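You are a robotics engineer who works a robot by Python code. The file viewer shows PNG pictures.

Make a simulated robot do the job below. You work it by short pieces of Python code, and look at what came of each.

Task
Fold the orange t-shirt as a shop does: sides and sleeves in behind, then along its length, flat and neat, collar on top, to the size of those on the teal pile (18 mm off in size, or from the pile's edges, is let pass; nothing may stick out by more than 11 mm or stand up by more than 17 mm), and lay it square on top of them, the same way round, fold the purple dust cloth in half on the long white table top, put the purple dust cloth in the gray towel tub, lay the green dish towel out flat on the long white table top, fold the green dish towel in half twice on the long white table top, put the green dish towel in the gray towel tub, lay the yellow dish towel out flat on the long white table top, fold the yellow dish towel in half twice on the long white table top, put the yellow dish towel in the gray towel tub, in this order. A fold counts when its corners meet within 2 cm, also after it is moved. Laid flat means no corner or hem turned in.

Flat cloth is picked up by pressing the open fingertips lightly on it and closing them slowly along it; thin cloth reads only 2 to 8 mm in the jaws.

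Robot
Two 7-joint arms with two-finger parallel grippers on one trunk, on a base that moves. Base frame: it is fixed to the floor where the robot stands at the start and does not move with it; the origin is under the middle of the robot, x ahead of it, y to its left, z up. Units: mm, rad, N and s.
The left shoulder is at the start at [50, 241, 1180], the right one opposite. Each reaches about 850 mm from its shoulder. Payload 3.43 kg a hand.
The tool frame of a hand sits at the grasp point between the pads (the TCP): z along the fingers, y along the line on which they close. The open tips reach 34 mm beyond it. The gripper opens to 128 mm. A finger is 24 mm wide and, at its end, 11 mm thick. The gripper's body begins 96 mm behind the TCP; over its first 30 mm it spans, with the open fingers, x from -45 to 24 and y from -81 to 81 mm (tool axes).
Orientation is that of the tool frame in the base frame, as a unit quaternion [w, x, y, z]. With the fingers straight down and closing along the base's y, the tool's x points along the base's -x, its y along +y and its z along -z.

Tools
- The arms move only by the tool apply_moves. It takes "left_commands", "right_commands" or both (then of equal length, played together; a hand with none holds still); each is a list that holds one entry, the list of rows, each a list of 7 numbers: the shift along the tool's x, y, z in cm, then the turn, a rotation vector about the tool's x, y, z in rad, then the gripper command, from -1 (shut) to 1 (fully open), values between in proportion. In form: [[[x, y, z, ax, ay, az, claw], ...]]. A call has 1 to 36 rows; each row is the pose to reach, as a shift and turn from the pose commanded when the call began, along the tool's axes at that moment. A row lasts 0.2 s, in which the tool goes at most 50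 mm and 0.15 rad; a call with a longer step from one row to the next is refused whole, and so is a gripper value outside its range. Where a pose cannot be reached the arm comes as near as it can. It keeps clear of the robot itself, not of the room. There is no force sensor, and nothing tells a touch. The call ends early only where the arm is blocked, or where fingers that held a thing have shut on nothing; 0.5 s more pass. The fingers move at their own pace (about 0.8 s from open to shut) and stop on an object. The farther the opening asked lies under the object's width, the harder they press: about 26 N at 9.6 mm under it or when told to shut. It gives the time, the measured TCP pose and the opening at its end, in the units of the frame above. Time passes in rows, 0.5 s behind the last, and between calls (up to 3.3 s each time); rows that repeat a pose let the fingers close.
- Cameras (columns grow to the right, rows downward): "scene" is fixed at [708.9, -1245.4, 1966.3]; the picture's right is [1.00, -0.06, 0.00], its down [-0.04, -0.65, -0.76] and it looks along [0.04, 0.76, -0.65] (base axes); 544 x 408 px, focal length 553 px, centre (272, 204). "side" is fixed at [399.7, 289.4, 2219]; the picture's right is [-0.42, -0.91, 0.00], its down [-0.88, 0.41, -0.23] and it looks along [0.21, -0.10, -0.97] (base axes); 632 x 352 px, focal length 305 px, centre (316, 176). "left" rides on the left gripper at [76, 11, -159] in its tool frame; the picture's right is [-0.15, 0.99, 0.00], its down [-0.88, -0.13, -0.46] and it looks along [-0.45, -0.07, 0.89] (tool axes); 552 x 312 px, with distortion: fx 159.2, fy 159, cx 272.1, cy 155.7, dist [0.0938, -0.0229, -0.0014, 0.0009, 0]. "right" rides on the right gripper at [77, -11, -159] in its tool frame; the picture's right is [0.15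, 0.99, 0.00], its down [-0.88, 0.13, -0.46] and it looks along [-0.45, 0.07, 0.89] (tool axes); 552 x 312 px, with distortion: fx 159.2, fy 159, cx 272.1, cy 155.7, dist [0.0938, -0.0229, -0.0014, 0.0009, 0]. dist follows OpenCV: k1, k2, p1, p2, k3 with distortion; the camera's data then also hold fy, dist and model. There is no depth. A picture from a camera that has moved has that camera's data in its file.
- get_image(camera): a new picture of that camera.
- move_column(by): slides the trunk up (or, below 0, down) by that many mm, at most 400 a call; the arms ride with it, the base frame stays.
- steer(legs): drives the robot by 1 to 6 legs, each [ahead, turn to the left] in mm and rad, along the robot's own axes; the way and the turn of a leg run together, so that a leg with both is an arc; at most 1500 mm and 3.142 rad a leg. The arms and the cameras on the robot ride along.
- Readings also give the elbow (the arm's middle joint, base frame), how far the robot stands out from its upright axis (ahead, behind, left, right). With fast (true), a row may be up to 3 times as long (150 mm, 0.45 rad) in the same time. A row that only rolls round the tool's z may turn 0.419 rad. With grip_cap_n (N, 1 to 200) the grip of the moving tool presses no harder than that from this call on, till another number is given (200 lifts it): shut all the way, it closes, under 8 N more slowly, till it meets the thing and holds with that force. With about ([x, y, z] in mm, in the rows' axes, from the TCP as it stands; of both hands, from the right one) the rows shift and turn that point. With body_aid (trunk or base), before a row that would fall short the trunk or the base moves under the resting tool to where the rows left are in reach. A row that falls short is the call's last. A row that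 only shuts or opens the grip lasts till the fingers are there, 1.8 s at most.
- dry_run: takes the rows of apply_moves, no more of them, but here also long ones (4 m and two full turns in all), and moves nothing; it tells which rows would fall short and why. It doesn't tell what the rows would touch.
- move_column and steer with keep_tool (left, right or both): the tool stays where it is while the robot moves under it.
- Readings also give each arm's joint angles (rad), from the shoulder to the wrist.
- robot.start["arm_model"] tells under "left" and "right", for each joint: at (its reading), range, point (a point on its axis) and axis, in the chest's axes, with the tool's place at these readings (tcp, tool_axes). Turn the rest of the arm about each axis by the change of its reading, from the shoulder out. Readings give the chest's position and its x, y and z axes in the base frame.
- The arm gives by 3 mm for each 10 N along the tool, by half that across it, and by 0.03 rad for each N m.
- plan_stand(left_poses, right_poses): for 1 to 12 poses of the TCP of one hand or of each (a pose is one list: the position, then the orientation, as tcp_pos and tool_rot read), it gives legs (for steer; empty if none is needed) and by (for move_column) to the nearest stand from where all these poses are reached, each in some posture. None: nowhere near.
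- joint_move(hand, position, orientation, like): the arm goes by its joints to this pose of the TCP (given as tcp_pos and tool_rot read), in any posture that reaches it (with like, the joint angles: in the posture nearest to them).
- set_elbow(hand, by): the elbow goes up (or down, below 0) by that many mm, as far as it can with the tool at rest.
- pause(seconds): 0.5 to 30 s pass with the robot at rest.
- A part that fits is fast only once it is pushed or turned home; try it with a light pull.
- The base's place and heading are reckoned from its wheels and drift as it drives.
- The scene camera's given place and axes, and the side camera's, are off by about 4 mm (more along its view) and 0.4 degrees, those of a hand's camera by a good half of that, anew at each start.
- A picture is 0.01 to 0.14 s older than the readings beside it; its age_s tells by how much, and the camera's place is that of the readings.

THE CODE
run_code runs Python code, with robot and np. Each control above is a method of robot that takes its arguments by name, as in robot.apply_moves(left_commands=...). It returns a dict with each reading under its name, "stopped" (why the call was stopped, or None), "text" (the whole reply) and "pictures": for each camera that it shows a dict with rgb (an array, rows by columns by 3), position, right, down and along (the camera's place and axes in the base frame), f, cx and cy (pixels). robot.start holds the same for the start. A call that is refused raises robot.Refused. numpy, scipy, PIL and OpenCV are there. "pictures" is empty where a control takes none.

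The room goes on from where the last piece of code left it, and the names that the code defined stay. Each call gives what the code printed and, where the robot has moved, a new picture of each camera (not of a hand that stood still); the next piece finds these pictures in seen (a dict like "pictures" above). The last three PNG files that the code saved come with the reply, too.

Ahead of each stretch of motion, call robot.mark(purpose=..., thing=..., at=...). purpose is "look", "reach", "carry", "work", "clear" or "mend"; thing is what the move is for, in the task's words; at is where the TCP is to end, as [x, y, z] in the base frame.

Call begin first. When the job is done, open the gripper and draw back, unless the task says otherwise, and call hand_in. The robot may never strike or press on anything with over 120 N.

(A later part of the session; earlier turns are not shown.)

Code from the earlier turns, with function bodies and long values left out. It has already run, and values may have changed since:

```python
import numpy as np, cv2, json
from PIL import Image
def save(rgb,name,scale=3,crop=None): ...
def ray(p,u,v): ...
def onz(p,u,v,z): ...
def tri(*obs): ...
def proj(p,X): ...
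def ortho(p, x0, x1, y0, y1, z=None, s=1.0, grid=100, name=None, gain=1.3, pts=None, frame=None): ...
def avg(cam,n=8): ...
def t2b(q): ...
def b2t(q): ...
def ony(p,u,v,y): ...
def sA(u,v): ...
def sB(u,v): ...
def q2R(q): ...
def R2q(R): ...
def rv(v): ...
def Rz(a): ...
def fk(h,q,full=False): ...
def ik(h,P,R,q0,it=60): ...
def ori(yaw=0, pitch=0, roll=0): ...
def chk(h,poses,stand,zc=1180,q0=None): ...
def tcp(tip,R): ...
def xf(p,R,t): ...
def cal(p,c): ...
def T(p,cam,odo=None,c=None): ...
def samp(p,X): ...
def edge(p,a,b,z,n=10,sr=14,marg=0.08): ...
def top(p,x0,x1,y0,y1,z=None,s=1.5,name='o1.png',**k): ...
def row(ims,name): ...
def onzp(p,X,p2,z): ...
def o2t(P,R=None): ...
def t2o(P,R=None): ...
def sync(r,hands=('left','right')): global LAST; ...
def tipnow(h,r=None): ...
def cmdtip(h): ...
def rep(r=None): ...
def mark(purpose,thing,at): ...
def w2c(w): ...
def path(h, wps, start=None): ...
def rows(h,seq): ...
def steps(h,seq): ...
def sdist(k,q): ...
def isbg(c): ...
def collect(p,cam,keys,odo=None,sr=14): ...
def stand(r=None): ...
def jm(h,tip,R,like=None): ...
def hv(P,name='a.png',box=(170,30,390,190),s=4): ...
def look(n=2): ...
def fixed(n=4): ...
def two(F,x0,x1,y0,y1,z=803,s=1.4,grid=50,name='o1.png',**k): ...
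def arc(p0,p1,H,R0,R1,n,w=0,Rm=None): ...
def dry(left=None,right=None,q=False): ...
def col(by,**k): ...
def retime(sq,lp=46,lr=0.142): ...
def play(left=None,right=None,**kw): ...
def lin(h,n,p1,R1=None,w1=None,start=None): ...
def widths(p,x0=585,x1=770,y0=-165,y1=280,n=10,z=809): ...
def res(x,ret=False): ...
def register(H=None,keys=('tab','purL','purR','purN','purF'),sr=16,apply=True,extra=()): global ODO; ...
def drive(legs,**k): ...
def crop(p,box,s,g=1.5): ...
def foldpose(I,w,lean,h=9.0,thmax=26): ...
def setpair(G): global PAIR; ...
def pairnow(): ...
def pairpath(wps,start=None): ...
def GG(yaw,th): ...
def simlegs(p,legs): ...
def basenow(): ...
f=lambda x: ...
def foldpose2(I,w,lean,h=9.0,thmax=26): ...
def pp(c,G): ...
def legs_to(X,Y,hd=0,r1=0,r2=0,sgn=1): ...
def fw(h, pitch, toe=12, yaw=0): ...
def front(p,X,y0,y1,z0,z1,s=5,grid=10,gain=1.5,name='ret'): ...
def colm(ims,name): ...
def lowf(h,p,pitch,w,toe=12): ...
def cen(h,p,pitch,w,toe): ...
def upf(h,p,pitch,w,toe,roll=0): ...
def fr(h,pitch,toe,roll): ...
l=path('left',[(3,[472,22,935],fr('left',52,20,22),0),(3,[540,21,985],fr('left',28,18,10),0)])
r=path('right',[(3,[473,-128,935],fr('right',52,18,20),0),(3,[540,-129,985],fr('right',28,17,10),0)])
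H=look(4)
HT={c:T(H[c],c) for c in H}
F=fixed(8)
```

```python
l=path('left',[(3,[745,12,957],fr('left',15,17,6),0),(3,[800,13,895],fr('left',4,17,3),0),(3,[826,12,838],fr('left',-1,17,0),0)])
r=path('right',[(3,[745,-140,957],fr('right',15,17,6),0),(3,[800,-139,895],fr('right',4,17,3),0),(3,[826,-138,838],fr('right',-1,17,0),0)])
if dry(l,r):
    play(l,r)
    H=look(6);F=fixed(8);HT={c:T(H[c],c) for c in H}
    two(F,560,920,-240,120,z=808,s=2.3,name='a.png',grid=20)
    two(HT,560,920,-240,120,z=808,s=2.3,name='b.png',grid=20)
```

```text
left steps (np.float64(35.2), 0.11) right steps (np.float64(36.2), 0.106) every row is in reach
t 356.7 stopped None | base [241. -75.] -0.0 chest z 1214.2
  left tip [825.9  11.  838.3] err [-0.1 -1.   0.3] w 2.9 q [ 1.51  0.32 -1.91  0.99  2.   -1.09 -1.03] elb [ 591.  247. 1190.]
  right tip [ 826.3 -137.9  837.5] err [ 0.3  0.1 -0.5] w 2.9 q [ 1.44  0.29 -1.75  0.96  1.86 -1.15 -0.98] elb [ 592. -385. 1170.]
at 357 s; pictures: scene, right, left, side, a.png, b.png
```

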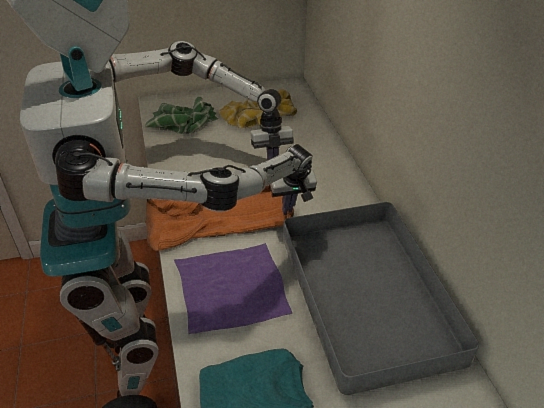

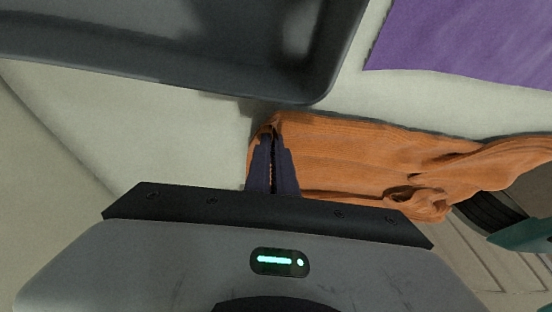

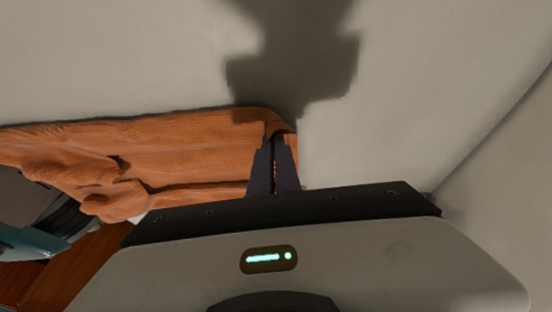

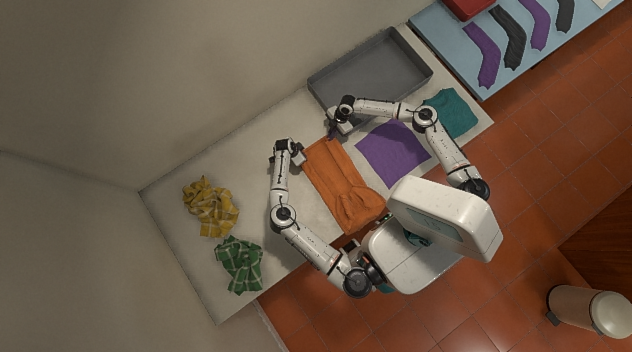

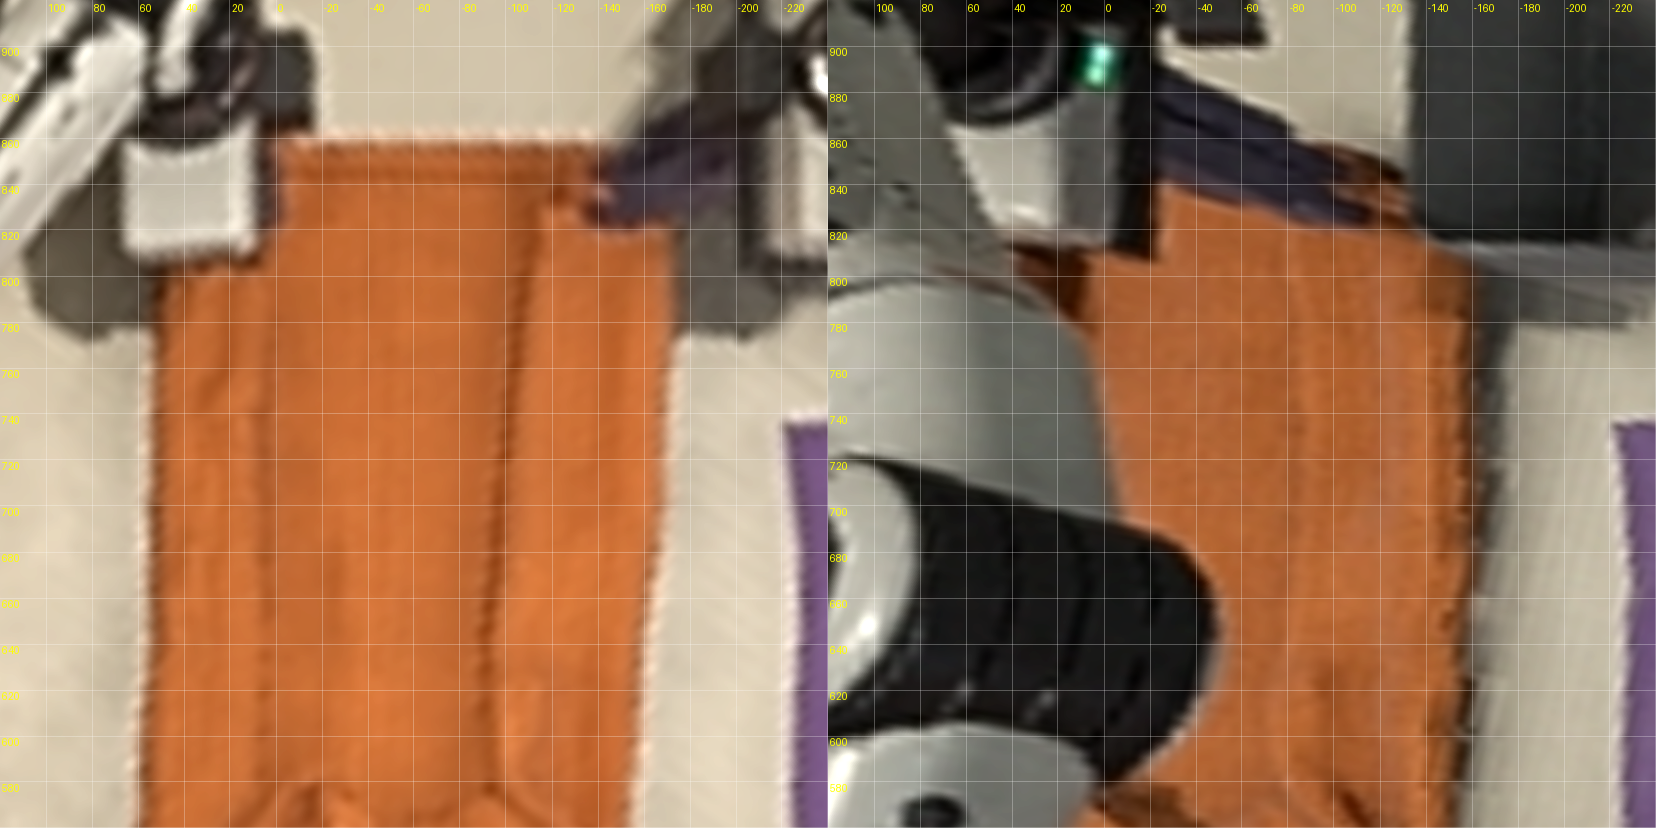

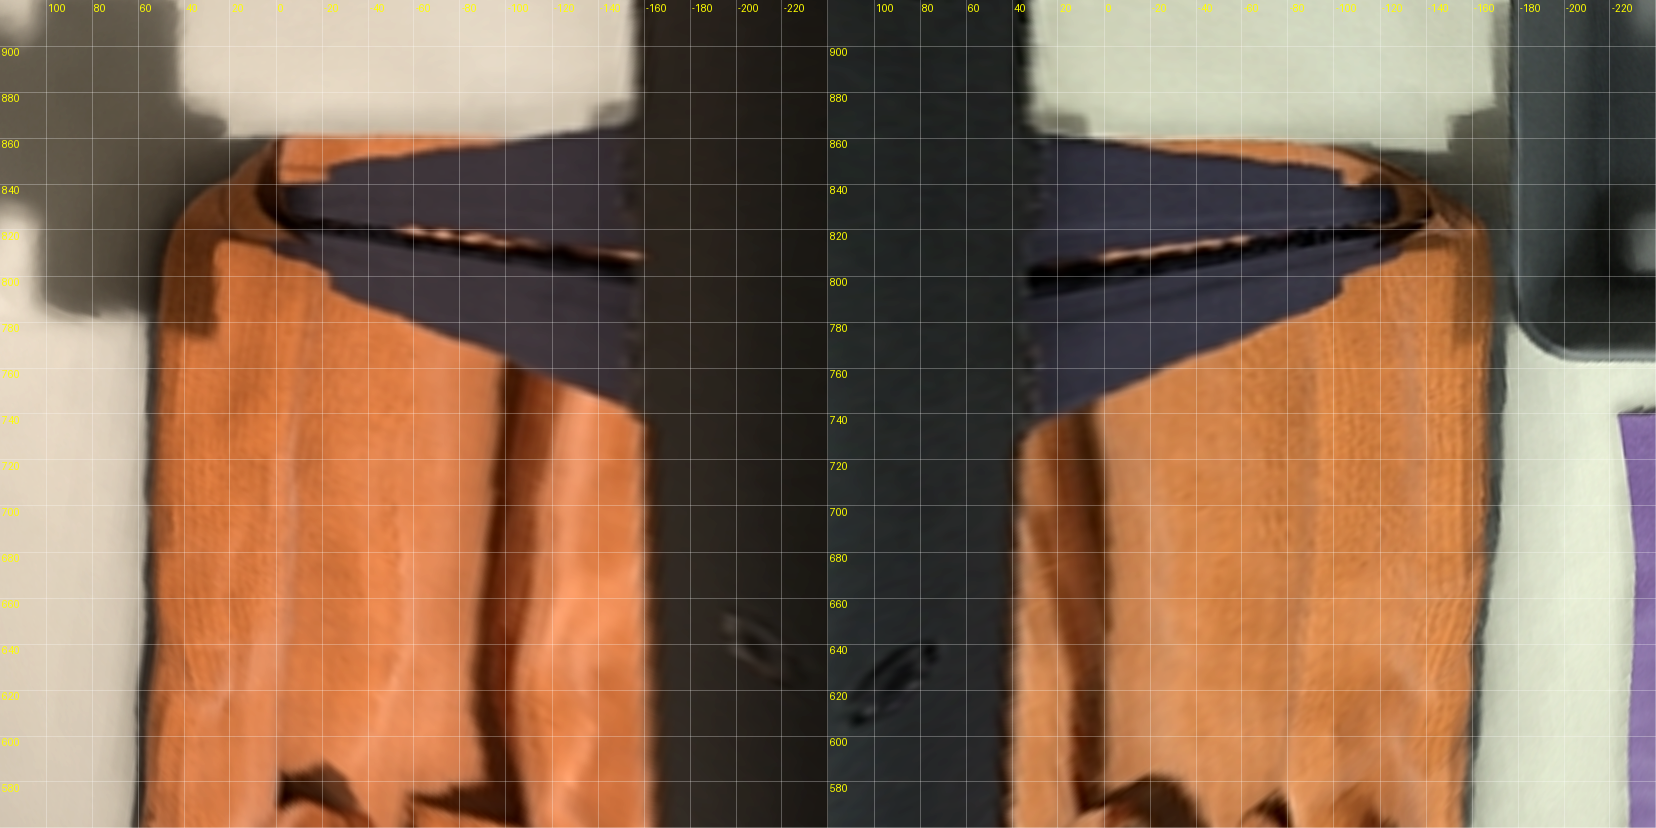

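```python
l=path('left',[(3,[827,-15,836],fr('left',-2,18,0),0),(4,[829,-38,822],fr('left',-3,19,0),0)])
r=path('right',[(3,[827,-118,836],fr('right',-2,18,0),0),(4,[829,-99,822],fr('right',-3,19,0),0)])
if dry(l,r):
    play(l,r)
    H=look(6);F=fixed(8);HT={c:T(H[c],c) for c in H}
    row([top(F['side'],380,900,-220,110,z=808,s=1.7,name='ret',grid=20)]+[top(HT[c],380,900,-220,110,z=808,s=1.7,name='ret',grid=20) for c in HT],'a.png')
```

```text
left steps (np.float64(11.2), 0.01) right steps (np.float64(8.2), 0.01) every row is in reach
t 359.0 stopped None | base [241. -75.] -0.0 chest z 1214.9
  left tip [828.9 -38.4 822.1] err [-0.1 -0.4  0.1] w 2.9 q [ 1.44  0.15 -1.89  0.77  2.07 -1.12 -1.09] elb [ 597.  196. 1169.]
  right tip [829.1 -98.7 821.7] err [ 0.1  0.3 -0.3] w 2.9 q [ 1.38  0.15 -1.72  0.77  1.88 -1.17 -1.03] elb [ 596. -341. 1153.]
at 359 s; pictures: scene, right, left, side, a.png
```

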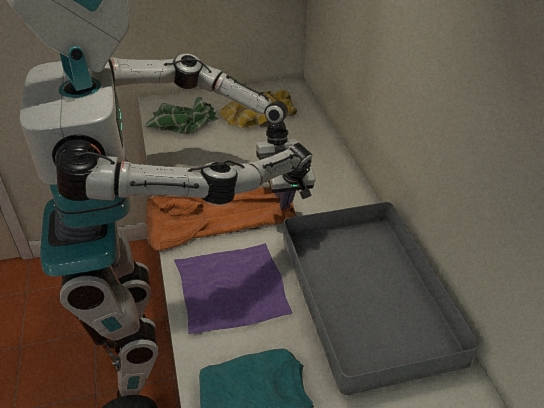

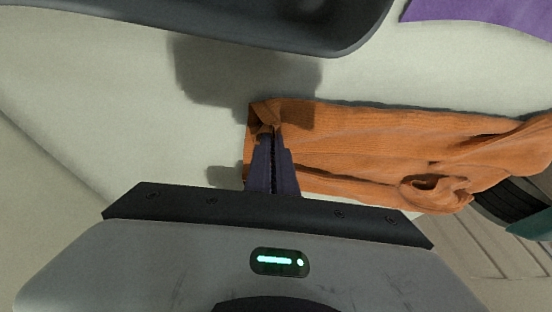

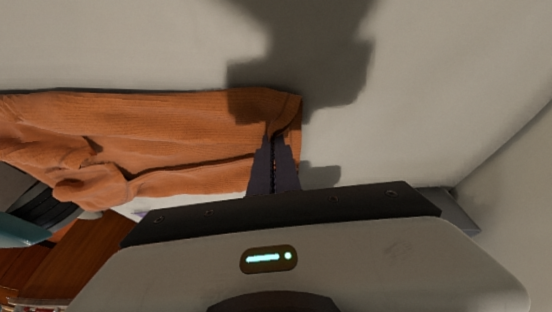

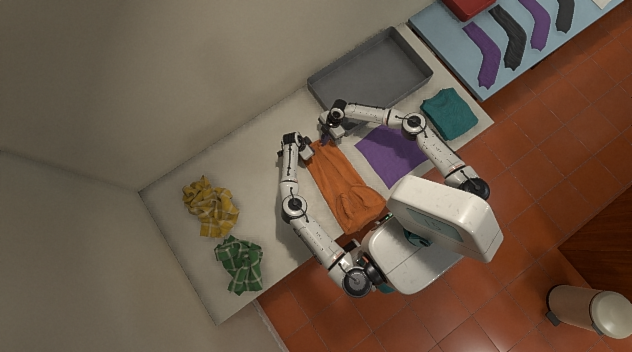

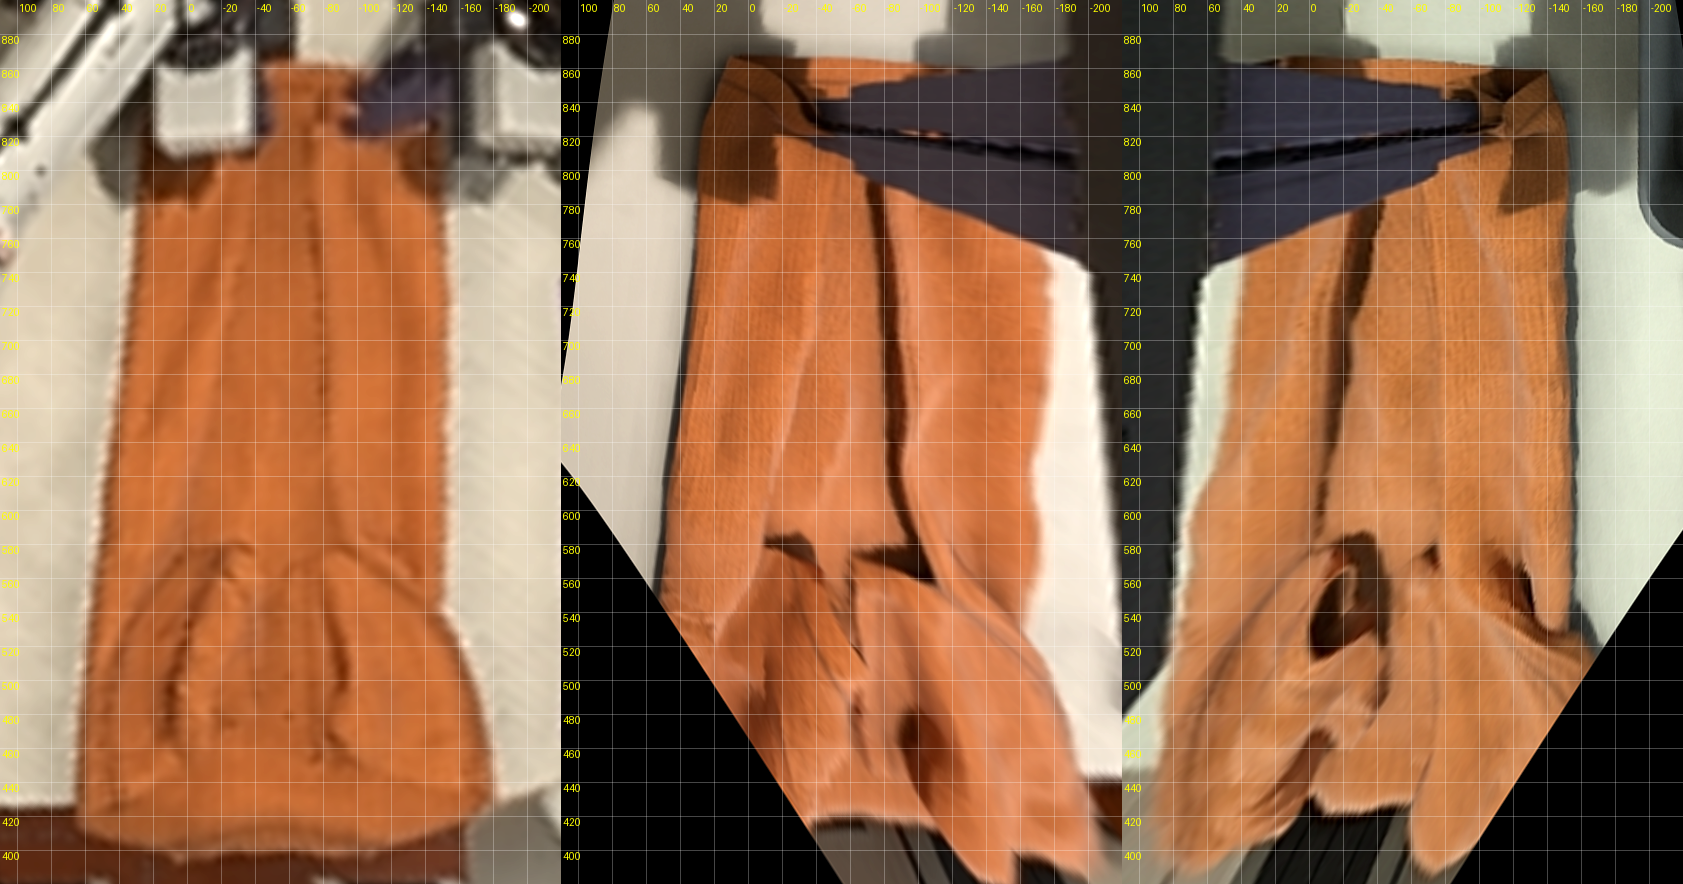

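```python
mark('clear','orange t-shirt',[640,-60,980])
l=path('left',[(2,[838,-37,816],None,0),(2,[845,-37,815],None,16),(3,[868,-37,814],fr('left',0,18,0),18),(2,[872,-30,850],None,22),(6,[640,40,930],fr('left',8,15,0),36)])
r=path('right',[(2,[838,-100,816],None,0),(2,[845,-100,815],None,16),(3,[868,-100,814],fr('right',0,18,0),18),(2,[872,-106,850],None,22),(6,[640,-150,930],fr('right',8,15,0),36)])
if dry(l,r):
    play(l,r)
    H=look(8);F=fixed(8);HT={c:T(H[c],c) for c in H}
    row([top(F['side'],380,900,-220,110,z=808,s=1.7,name='ret',grid=20)]+[top(HT[c],380,900,-220,110,z=808,s=1.7,name='ret',grid=20) for c in HT],'a.png')
    row([crop(H['left'],(40,60,260,240),4,1.2),crop(H['right'],(290,60,510,240),4,1.4)],'b.png')
```

```text
left steps (np.float64(61.5), 0.036) right steps (np.float64(60.3), 0.036) every row is in reach
t 362.9 stopped None | base [241. -75.] -0.0 chest z 1213.9
  left tip [640.1  39.7 930.5] err [ 0.1 -0.3  0.5] w 36.8 q [ 1.99  0.78 -2.14  2.17  1.6  -0.9  -0.26] elb [ 508.  372. 1299.]
  right tip [ 640.5 -149.7  930.1] err [0.5 0.3 0.1] w 36.1 q [ 1.78  0.72 -1.89  2.15  1.5  -1.05 -0.14] elb [ 535. -505. 1258.]
at 363 s; pictures: scene, right, left, side, a.png, b.png
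```

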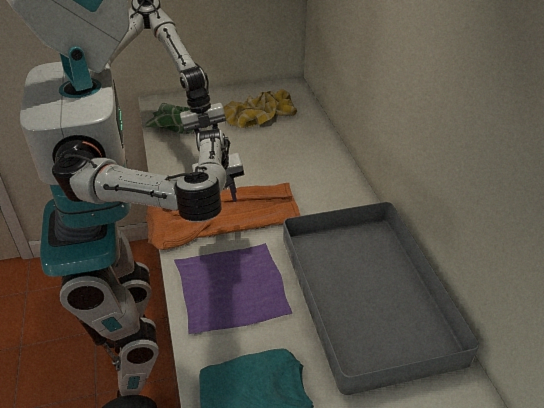

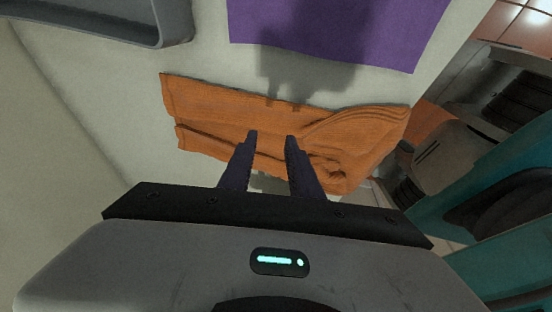

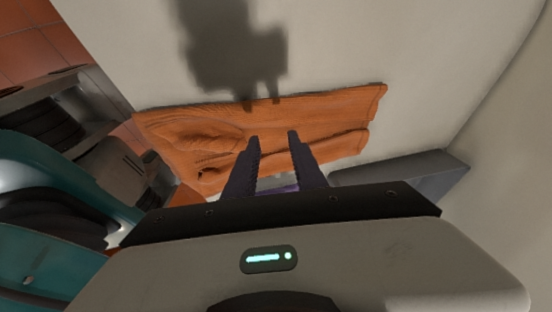

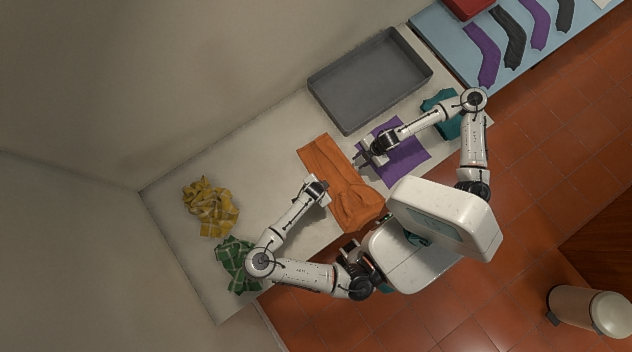

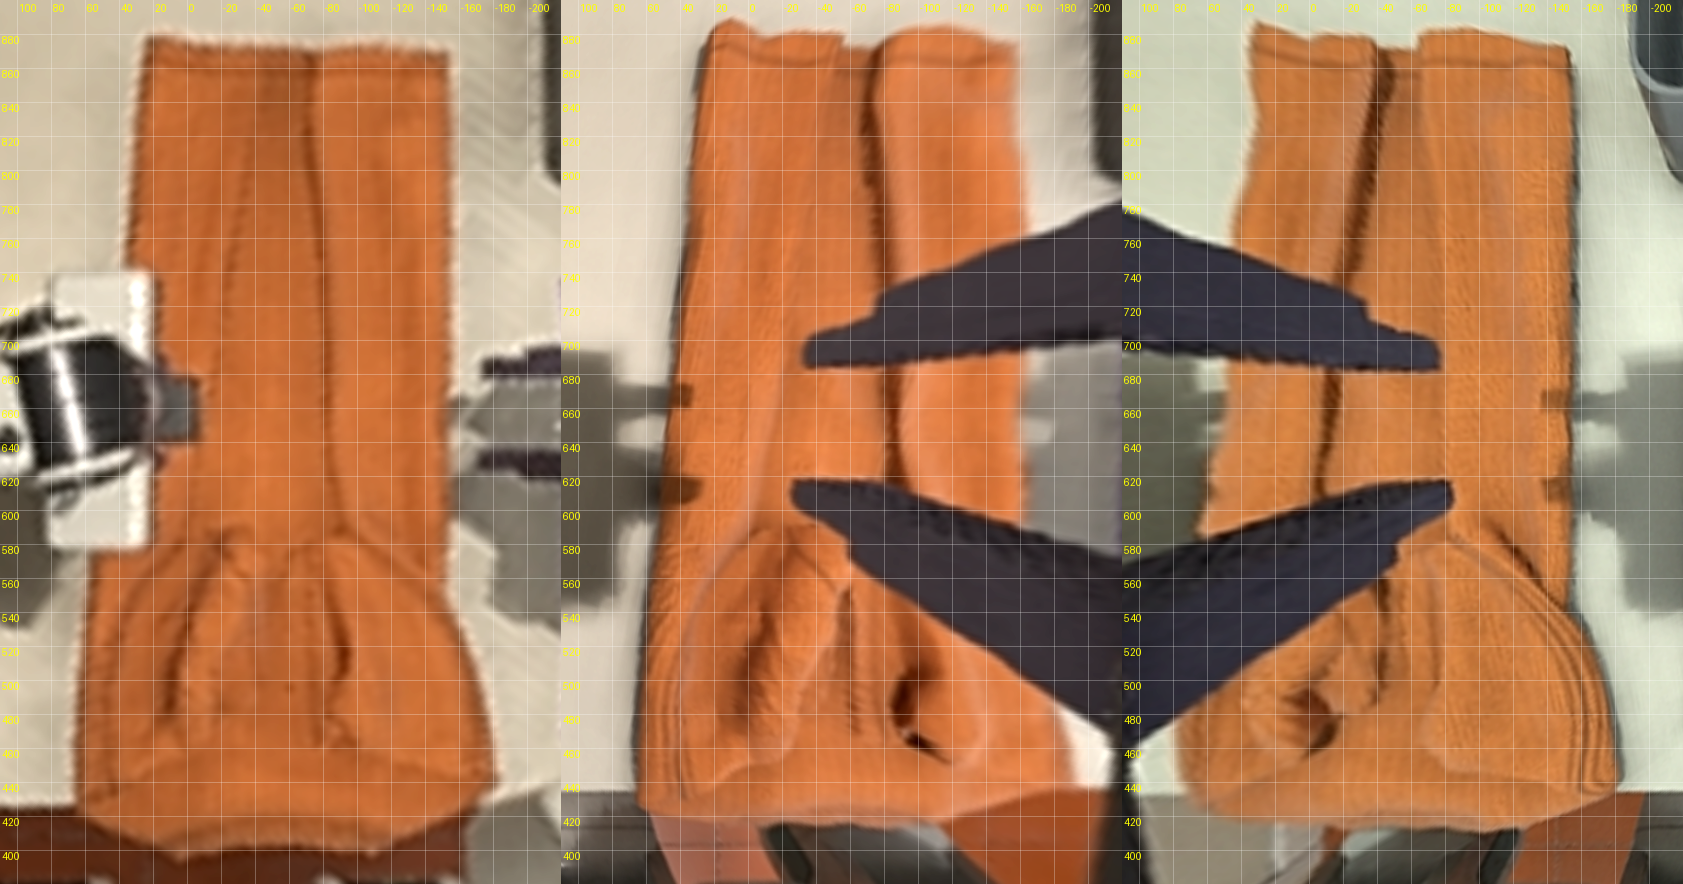

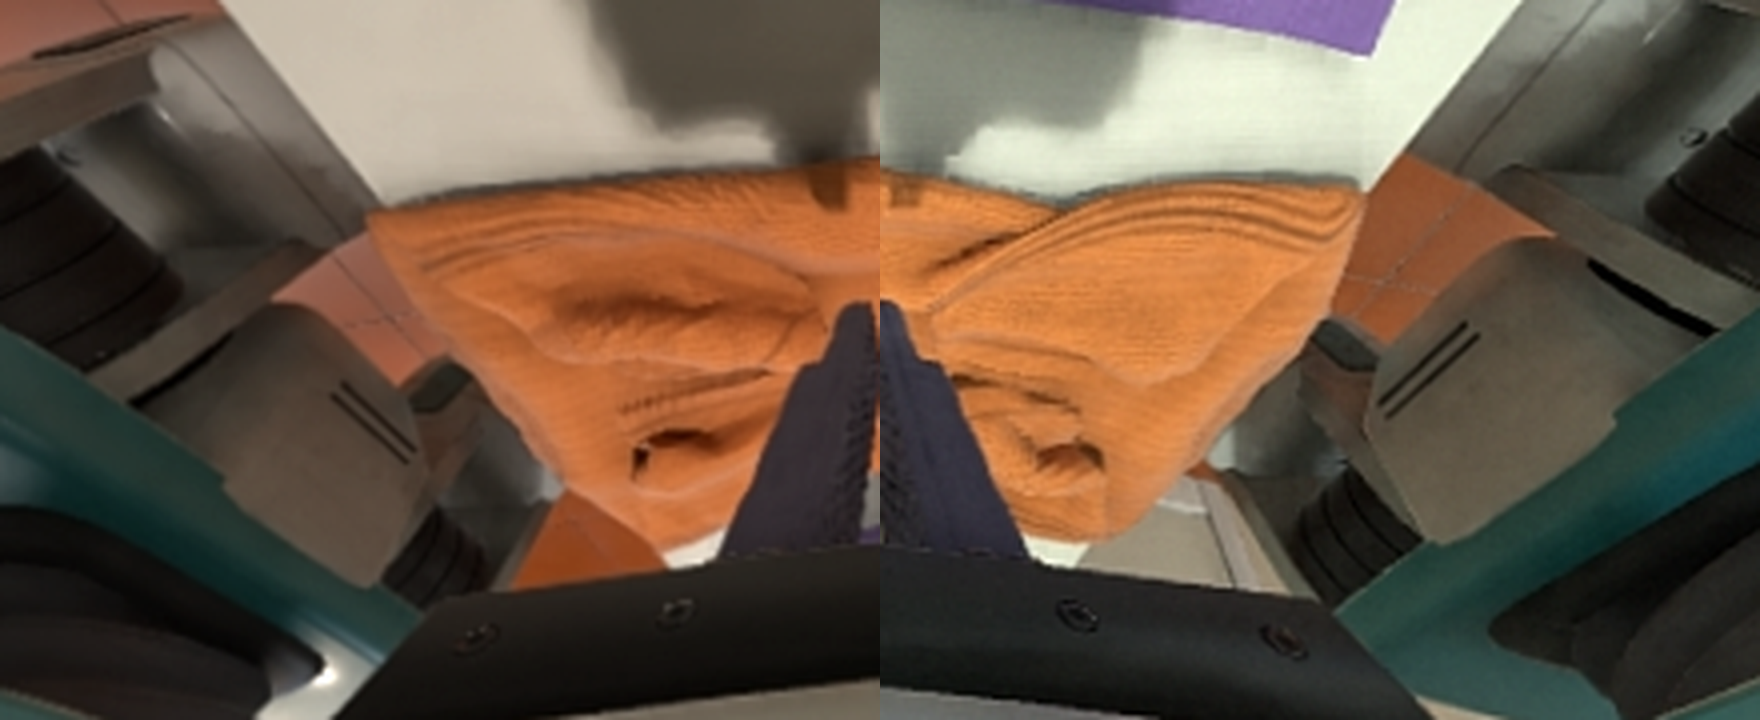

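```python
mark('reach','orange t-shirt sleeves',[500,-60,964])
drive([[-135,0]])
H=look(8);register(H,keys=('tab','purL','purR','purN','purF'),sr=12)
F=fixed(8);HT={c:T(H[c],c) for c in H}
def enh(I,k=2.2):
    a=np.array(I).astype(float);g=cv2.GaussianBlur(a,(0,0),25);return Image.fromarray(np.clip(g*0.85+(a-g)*k,0,255).astype(np.uint8))
row([top(HT[c],380,640,-200,90,z=812,s=3,name='ret',grid=20,gain=1.2) for c in HT],'a.png')
row([top(F[c],380,640,-200,90,z=812,s=3,name='ret',grid=20,gain=1.3) for c in F],'b.png')
```

```text
t 364.5 stopped None | base [109. -75.] 0.3 chest z 1213.9
  left tip [506.4  38.7 930.6] err [0. 0. 0.] w 36.8 q [ 1.99  0.78 -2.14  2.17  1.6  -0.9  -0.26] elb [ 375.  371. 1299.]
  right tip [ 506.2 -150.9  929.9] err [0. 0. 0.] w 36.1 q [ 1.78  0.72 -1.89  2.15  1.49 -1.05 -0.14] elb [ 402. -506. 1258.]
register n [2, 11] base shift [-3.3 -4.9] turn deg 0.52 rms 1.11
at 365 s; pictures: scene, right, left, side, a.png, b.png
```

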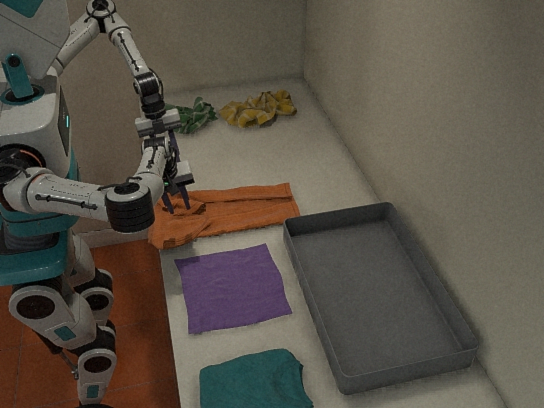

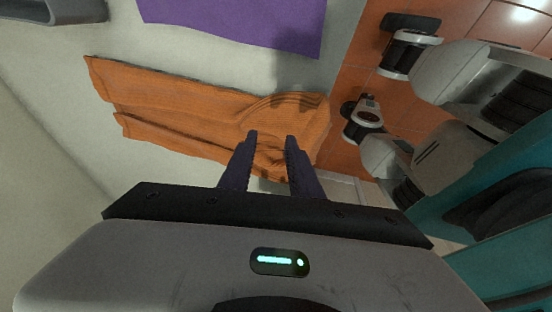

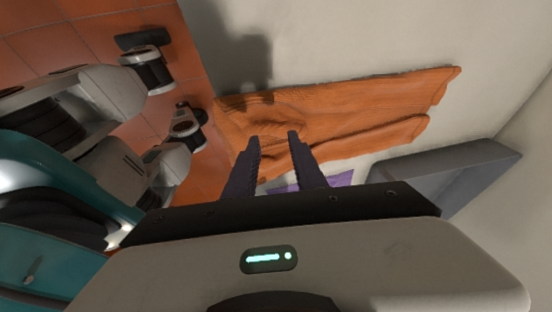

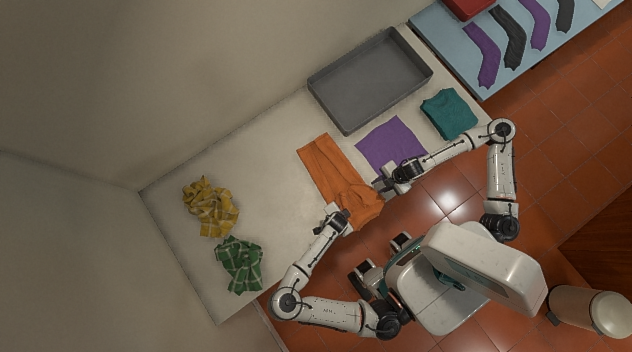

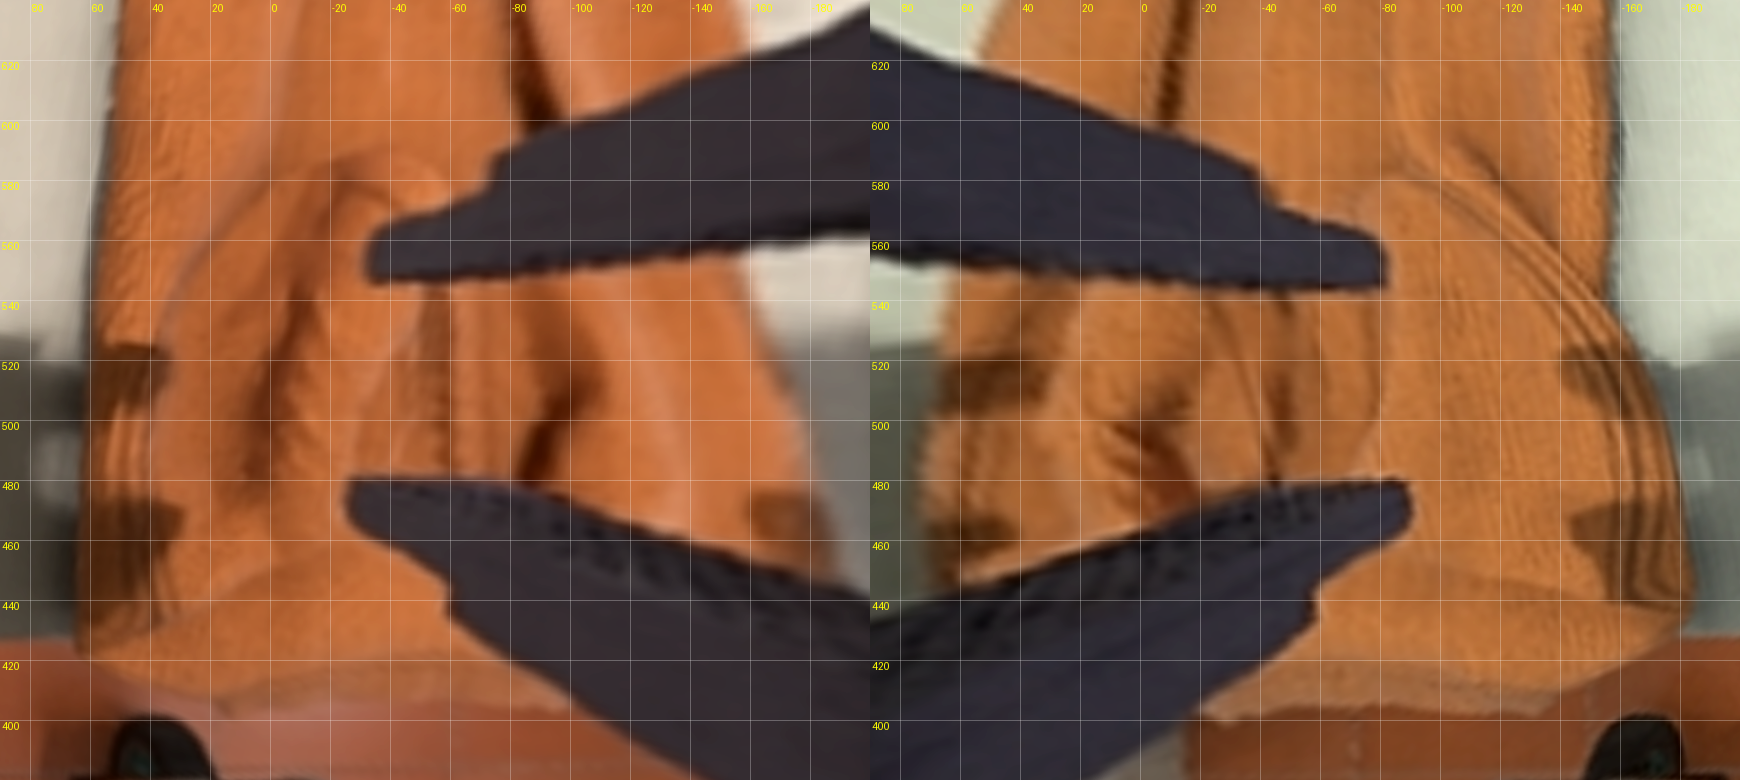

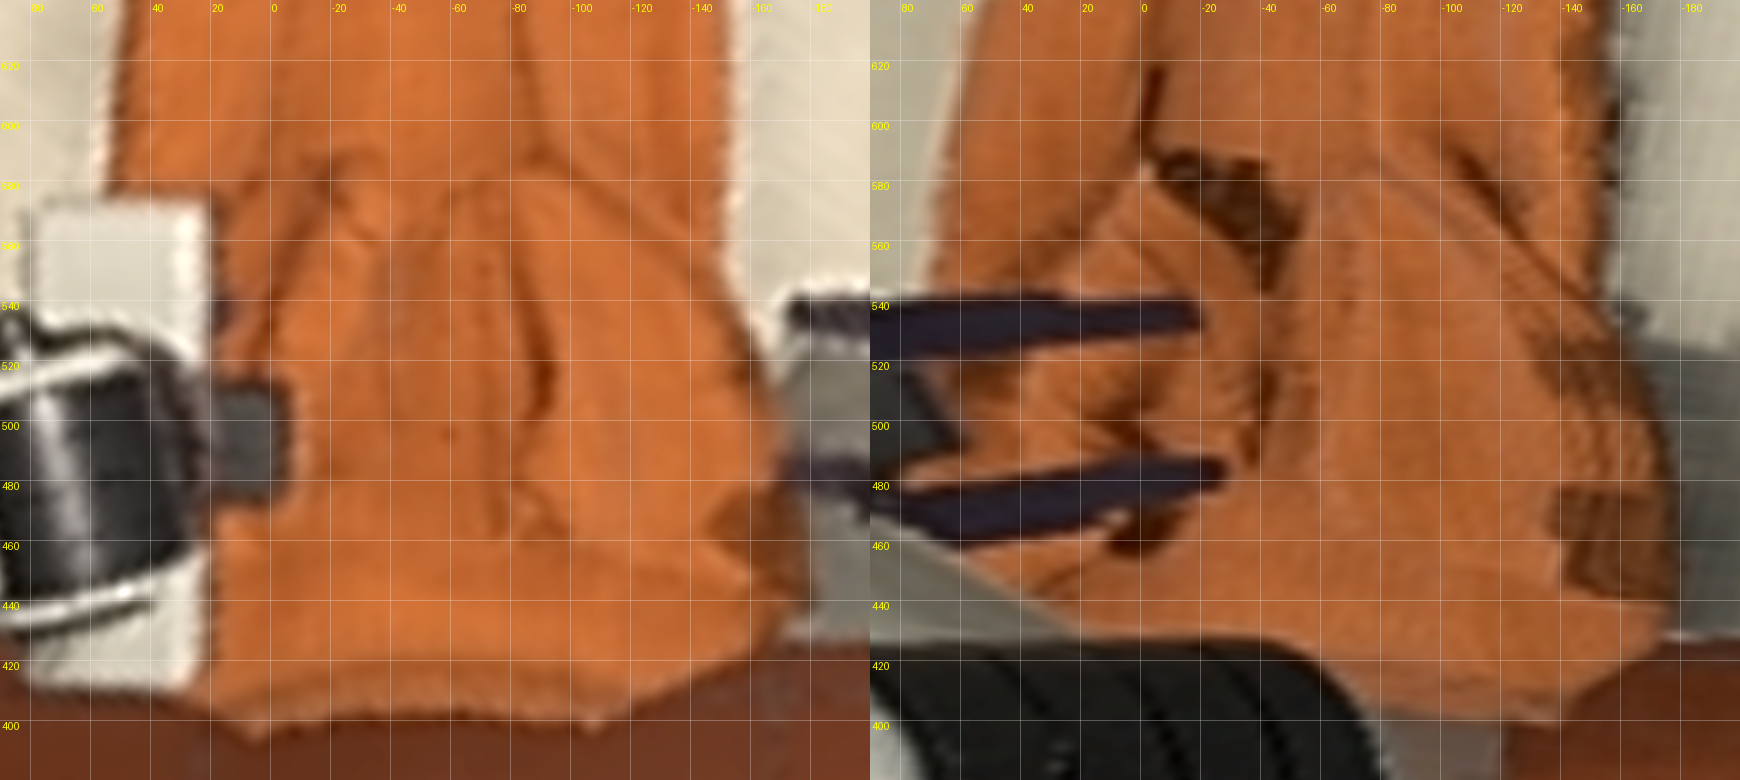

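```python
drive([[-105,0]])
l=path('left',[(4,[405,25,880],fr('left',42,14,0),32),(4,[412,8,838],fr('left',72,14,0),30)])
r=path('right',[(4,[405,-135,880],fr('right',42,14,0),32),(4,[412,-115,838],fr('right',72,14,0),30)])
if dry(l,r):
    play(l,r)
    H=look(8);register(H,keys=('tab','purL','purR','purN','purF'),sr=12,apply=False)
    p=T(H['left'],'left');q=T(H['right'],'right');print(p['position'],q['position'])
    colm([front(p,462,-210,110,780,880,gain=1.2),front(q,462,-210,110,780,880,gain=1.6)],'a.png')
    F=fixed(8)
    row([top(F[c],330,640,-200,90,z=812,s=3,name='ret',grid=20,gain=1.3) for c in F],'b.png')
```

```text
t 366.0 stopped None | base [ -3. -84.] 0.4 chest z 1213.9
  left tip [395.7  36.  930.7] err [0. 0. 0.] w 36.8 q [ 1.99  0.78 -2.14  2.17  1.6  -0.9  -0.26] elb [ 261.  367. 1299.]
  right tip [ 397.4 -153.3  930. ] err [0. 0. 0.] w 36.1 q [ 1.78  0.72 -1.89  2.15  1.49 -1.05 -0.14] elb [ 296. -510. 1258.]
left steps (np.float64(20.1), 0.196) right steps (np.float64(20.5), 0.195) every row is in reach
t 368.5 stopped None | base [ -4. -84.] 0.4 chest z 1214.0
  left tip [411.4   8.5 837.4] err [-0.6  0.5 -0.6] w 30.8 q [ 0.93  0.63 -2.2   2.14 -0.76 -1.53  0.48] elb [ 244.  333. 1049.]
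  right tip [ 412.1 -114.7  838. ] err [ 0.1  0.3 -0. ] w 30.1 q [ 1.    0.38 -2.27  2.07 -0.59 -1.71  0.53] elb [ 293. -420. 1046.]
numpy/_core/_methods.py:222: RuntimeWarning: Degrees of freedom <= 0 for slice
  ret = _var(a, axis=axis, dtype=dtype, out=out, ddof=ddof,
numpy/_core/_methods.py:180: RuntimeWarning: invalid value encountered in divide
  arrmean = um.true_divide(arrmean, div, out=arrmean,
numpy/_core/_methods.py:214: RuntimeWarning: invalid value encountered in scalar divide
  ret = ret.dtype.type(ret / rcount)
register n [0, 0] base shift [0. 0.] turn deg 0.0 rms nan
[251.327 130.895 899.35 ] [ 253.209 -236.818  900.145]
at 369 s; pictures: scene, right, left, side, a.png, b.png
```

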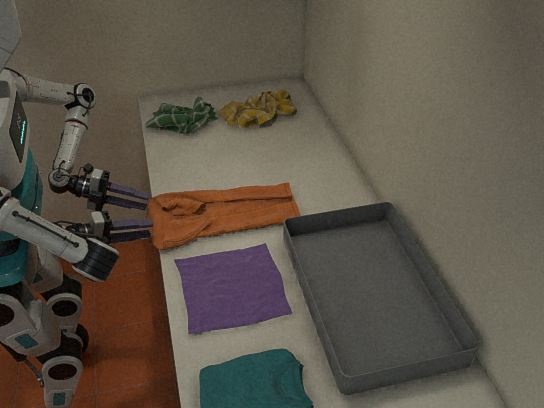

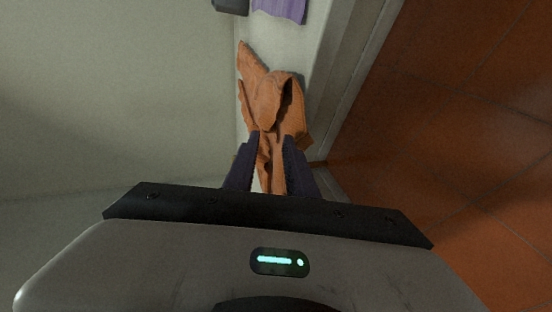

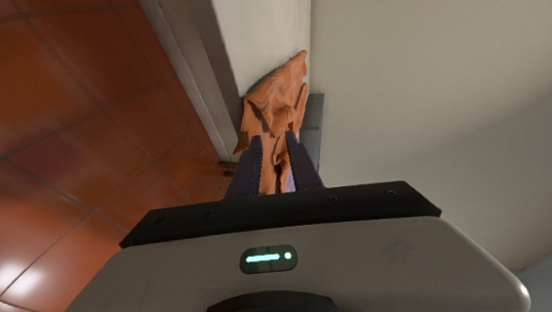

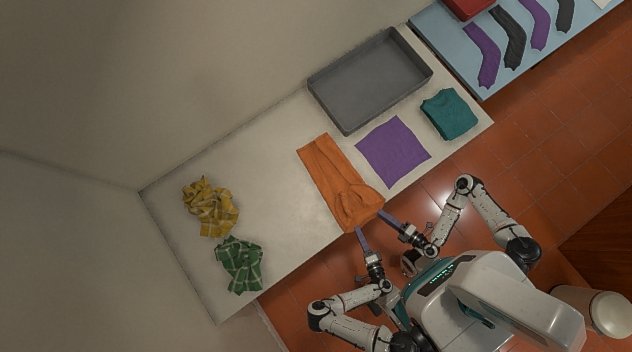

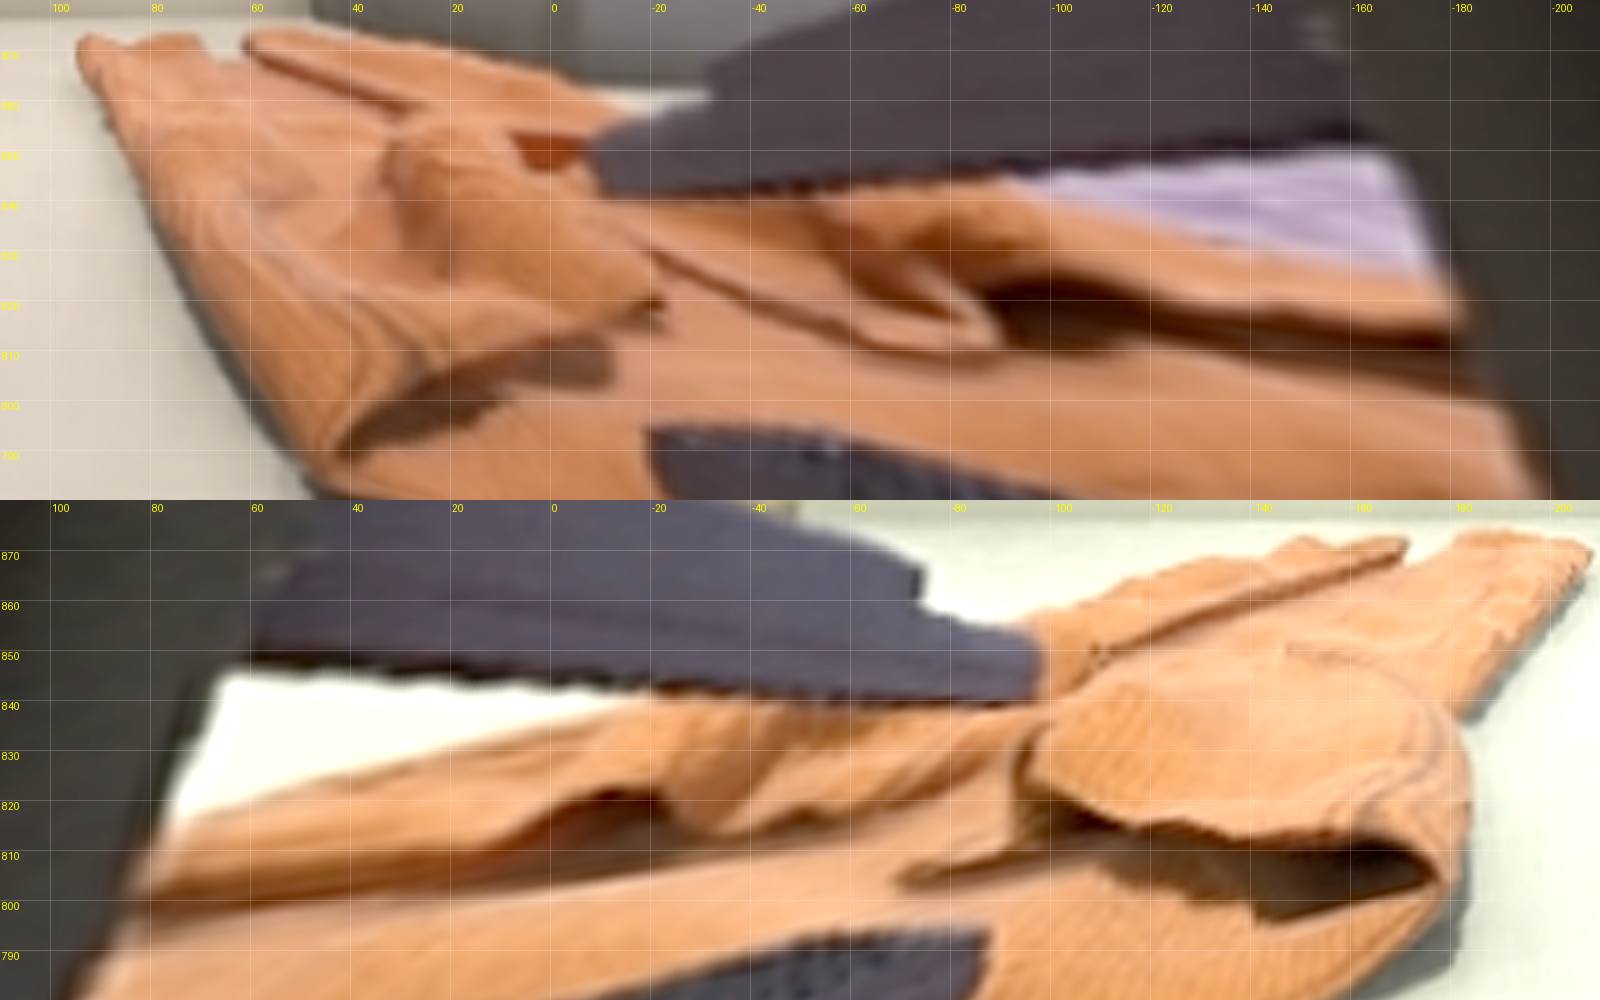

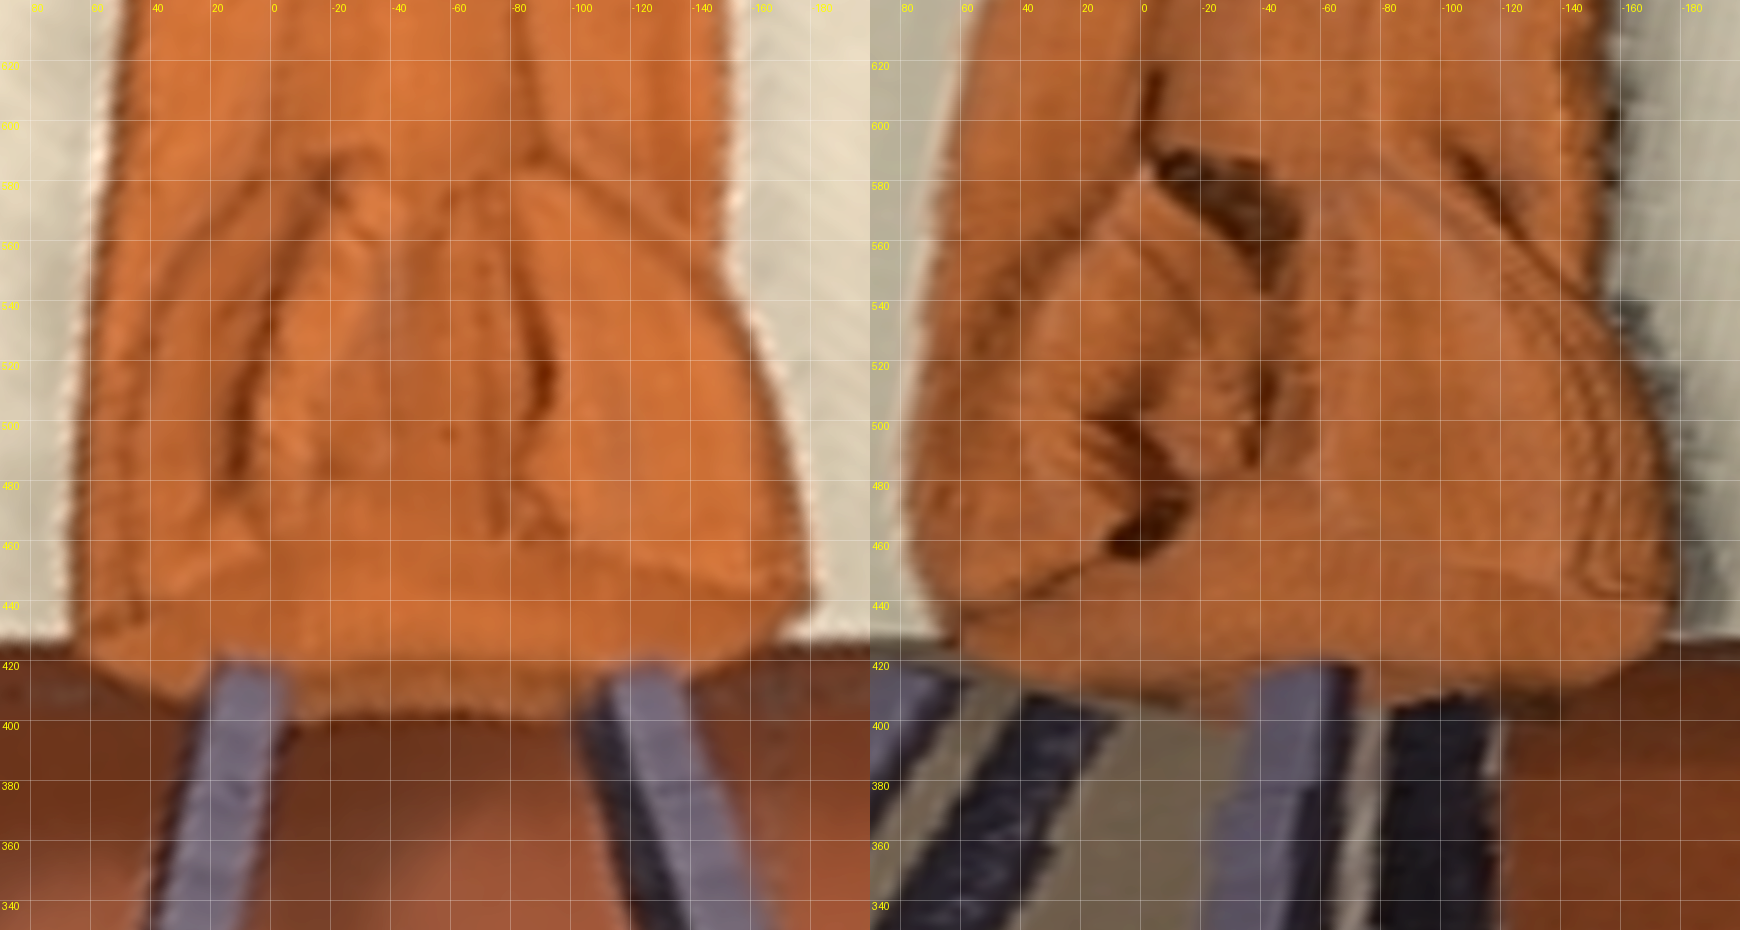

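```python
l=path('left',[(3,*lowf('left',[445,-2,815],72,30,14)),(4,*lowf('left',[486,-13,815],72,30,14))])
r=path('right',[(3,*lowf('right',[443,-110,815],72,30,14)),(4,*lowf('right',[487,-102,815],72,30,14))])
if dry(l,r):
    play(l,r)
    H=look(8);p=T(H['left'],'left');q=T(H['right'],'right')
    colm([front(p,470,-210,110,780,880,gain=1.2),front(q,470,-210,110,780,880,gain=1.6)],'a.png')
    F=fixed(8)
    row([top(F[c],380,640,-200,90,z=812,s=3,name='ret',grid=20,gain=1.3) for c in F],'b.png')
```

```text
left steps (np.float64(16.7), 0.0) right steps (np.float64(15.3), 0.0) every row is in reach
t 370.4 stopped None | base [ -4. -84.] 0.4 chest z 1214.0
  left tip [490.1 -13.2 829.5] err [-0.6 -0.2  0.3] w 30.8 q [ 1.01  0.56 -2.1   1.95 -0.61 -1.35  0.51] elb [ 269.  311. 1061.]
  right tip [ 491.8 -102.2  829.1] err [ 0.1 -0.2 -0.2] w 30.1 q [ 1.04  0.4  -2.12  1.89 -0.51 -1.44  0.52] elb [ 299. -425. 1057.]
at 370 s; pictures: scene, right, left, side, a.png, b.png
```

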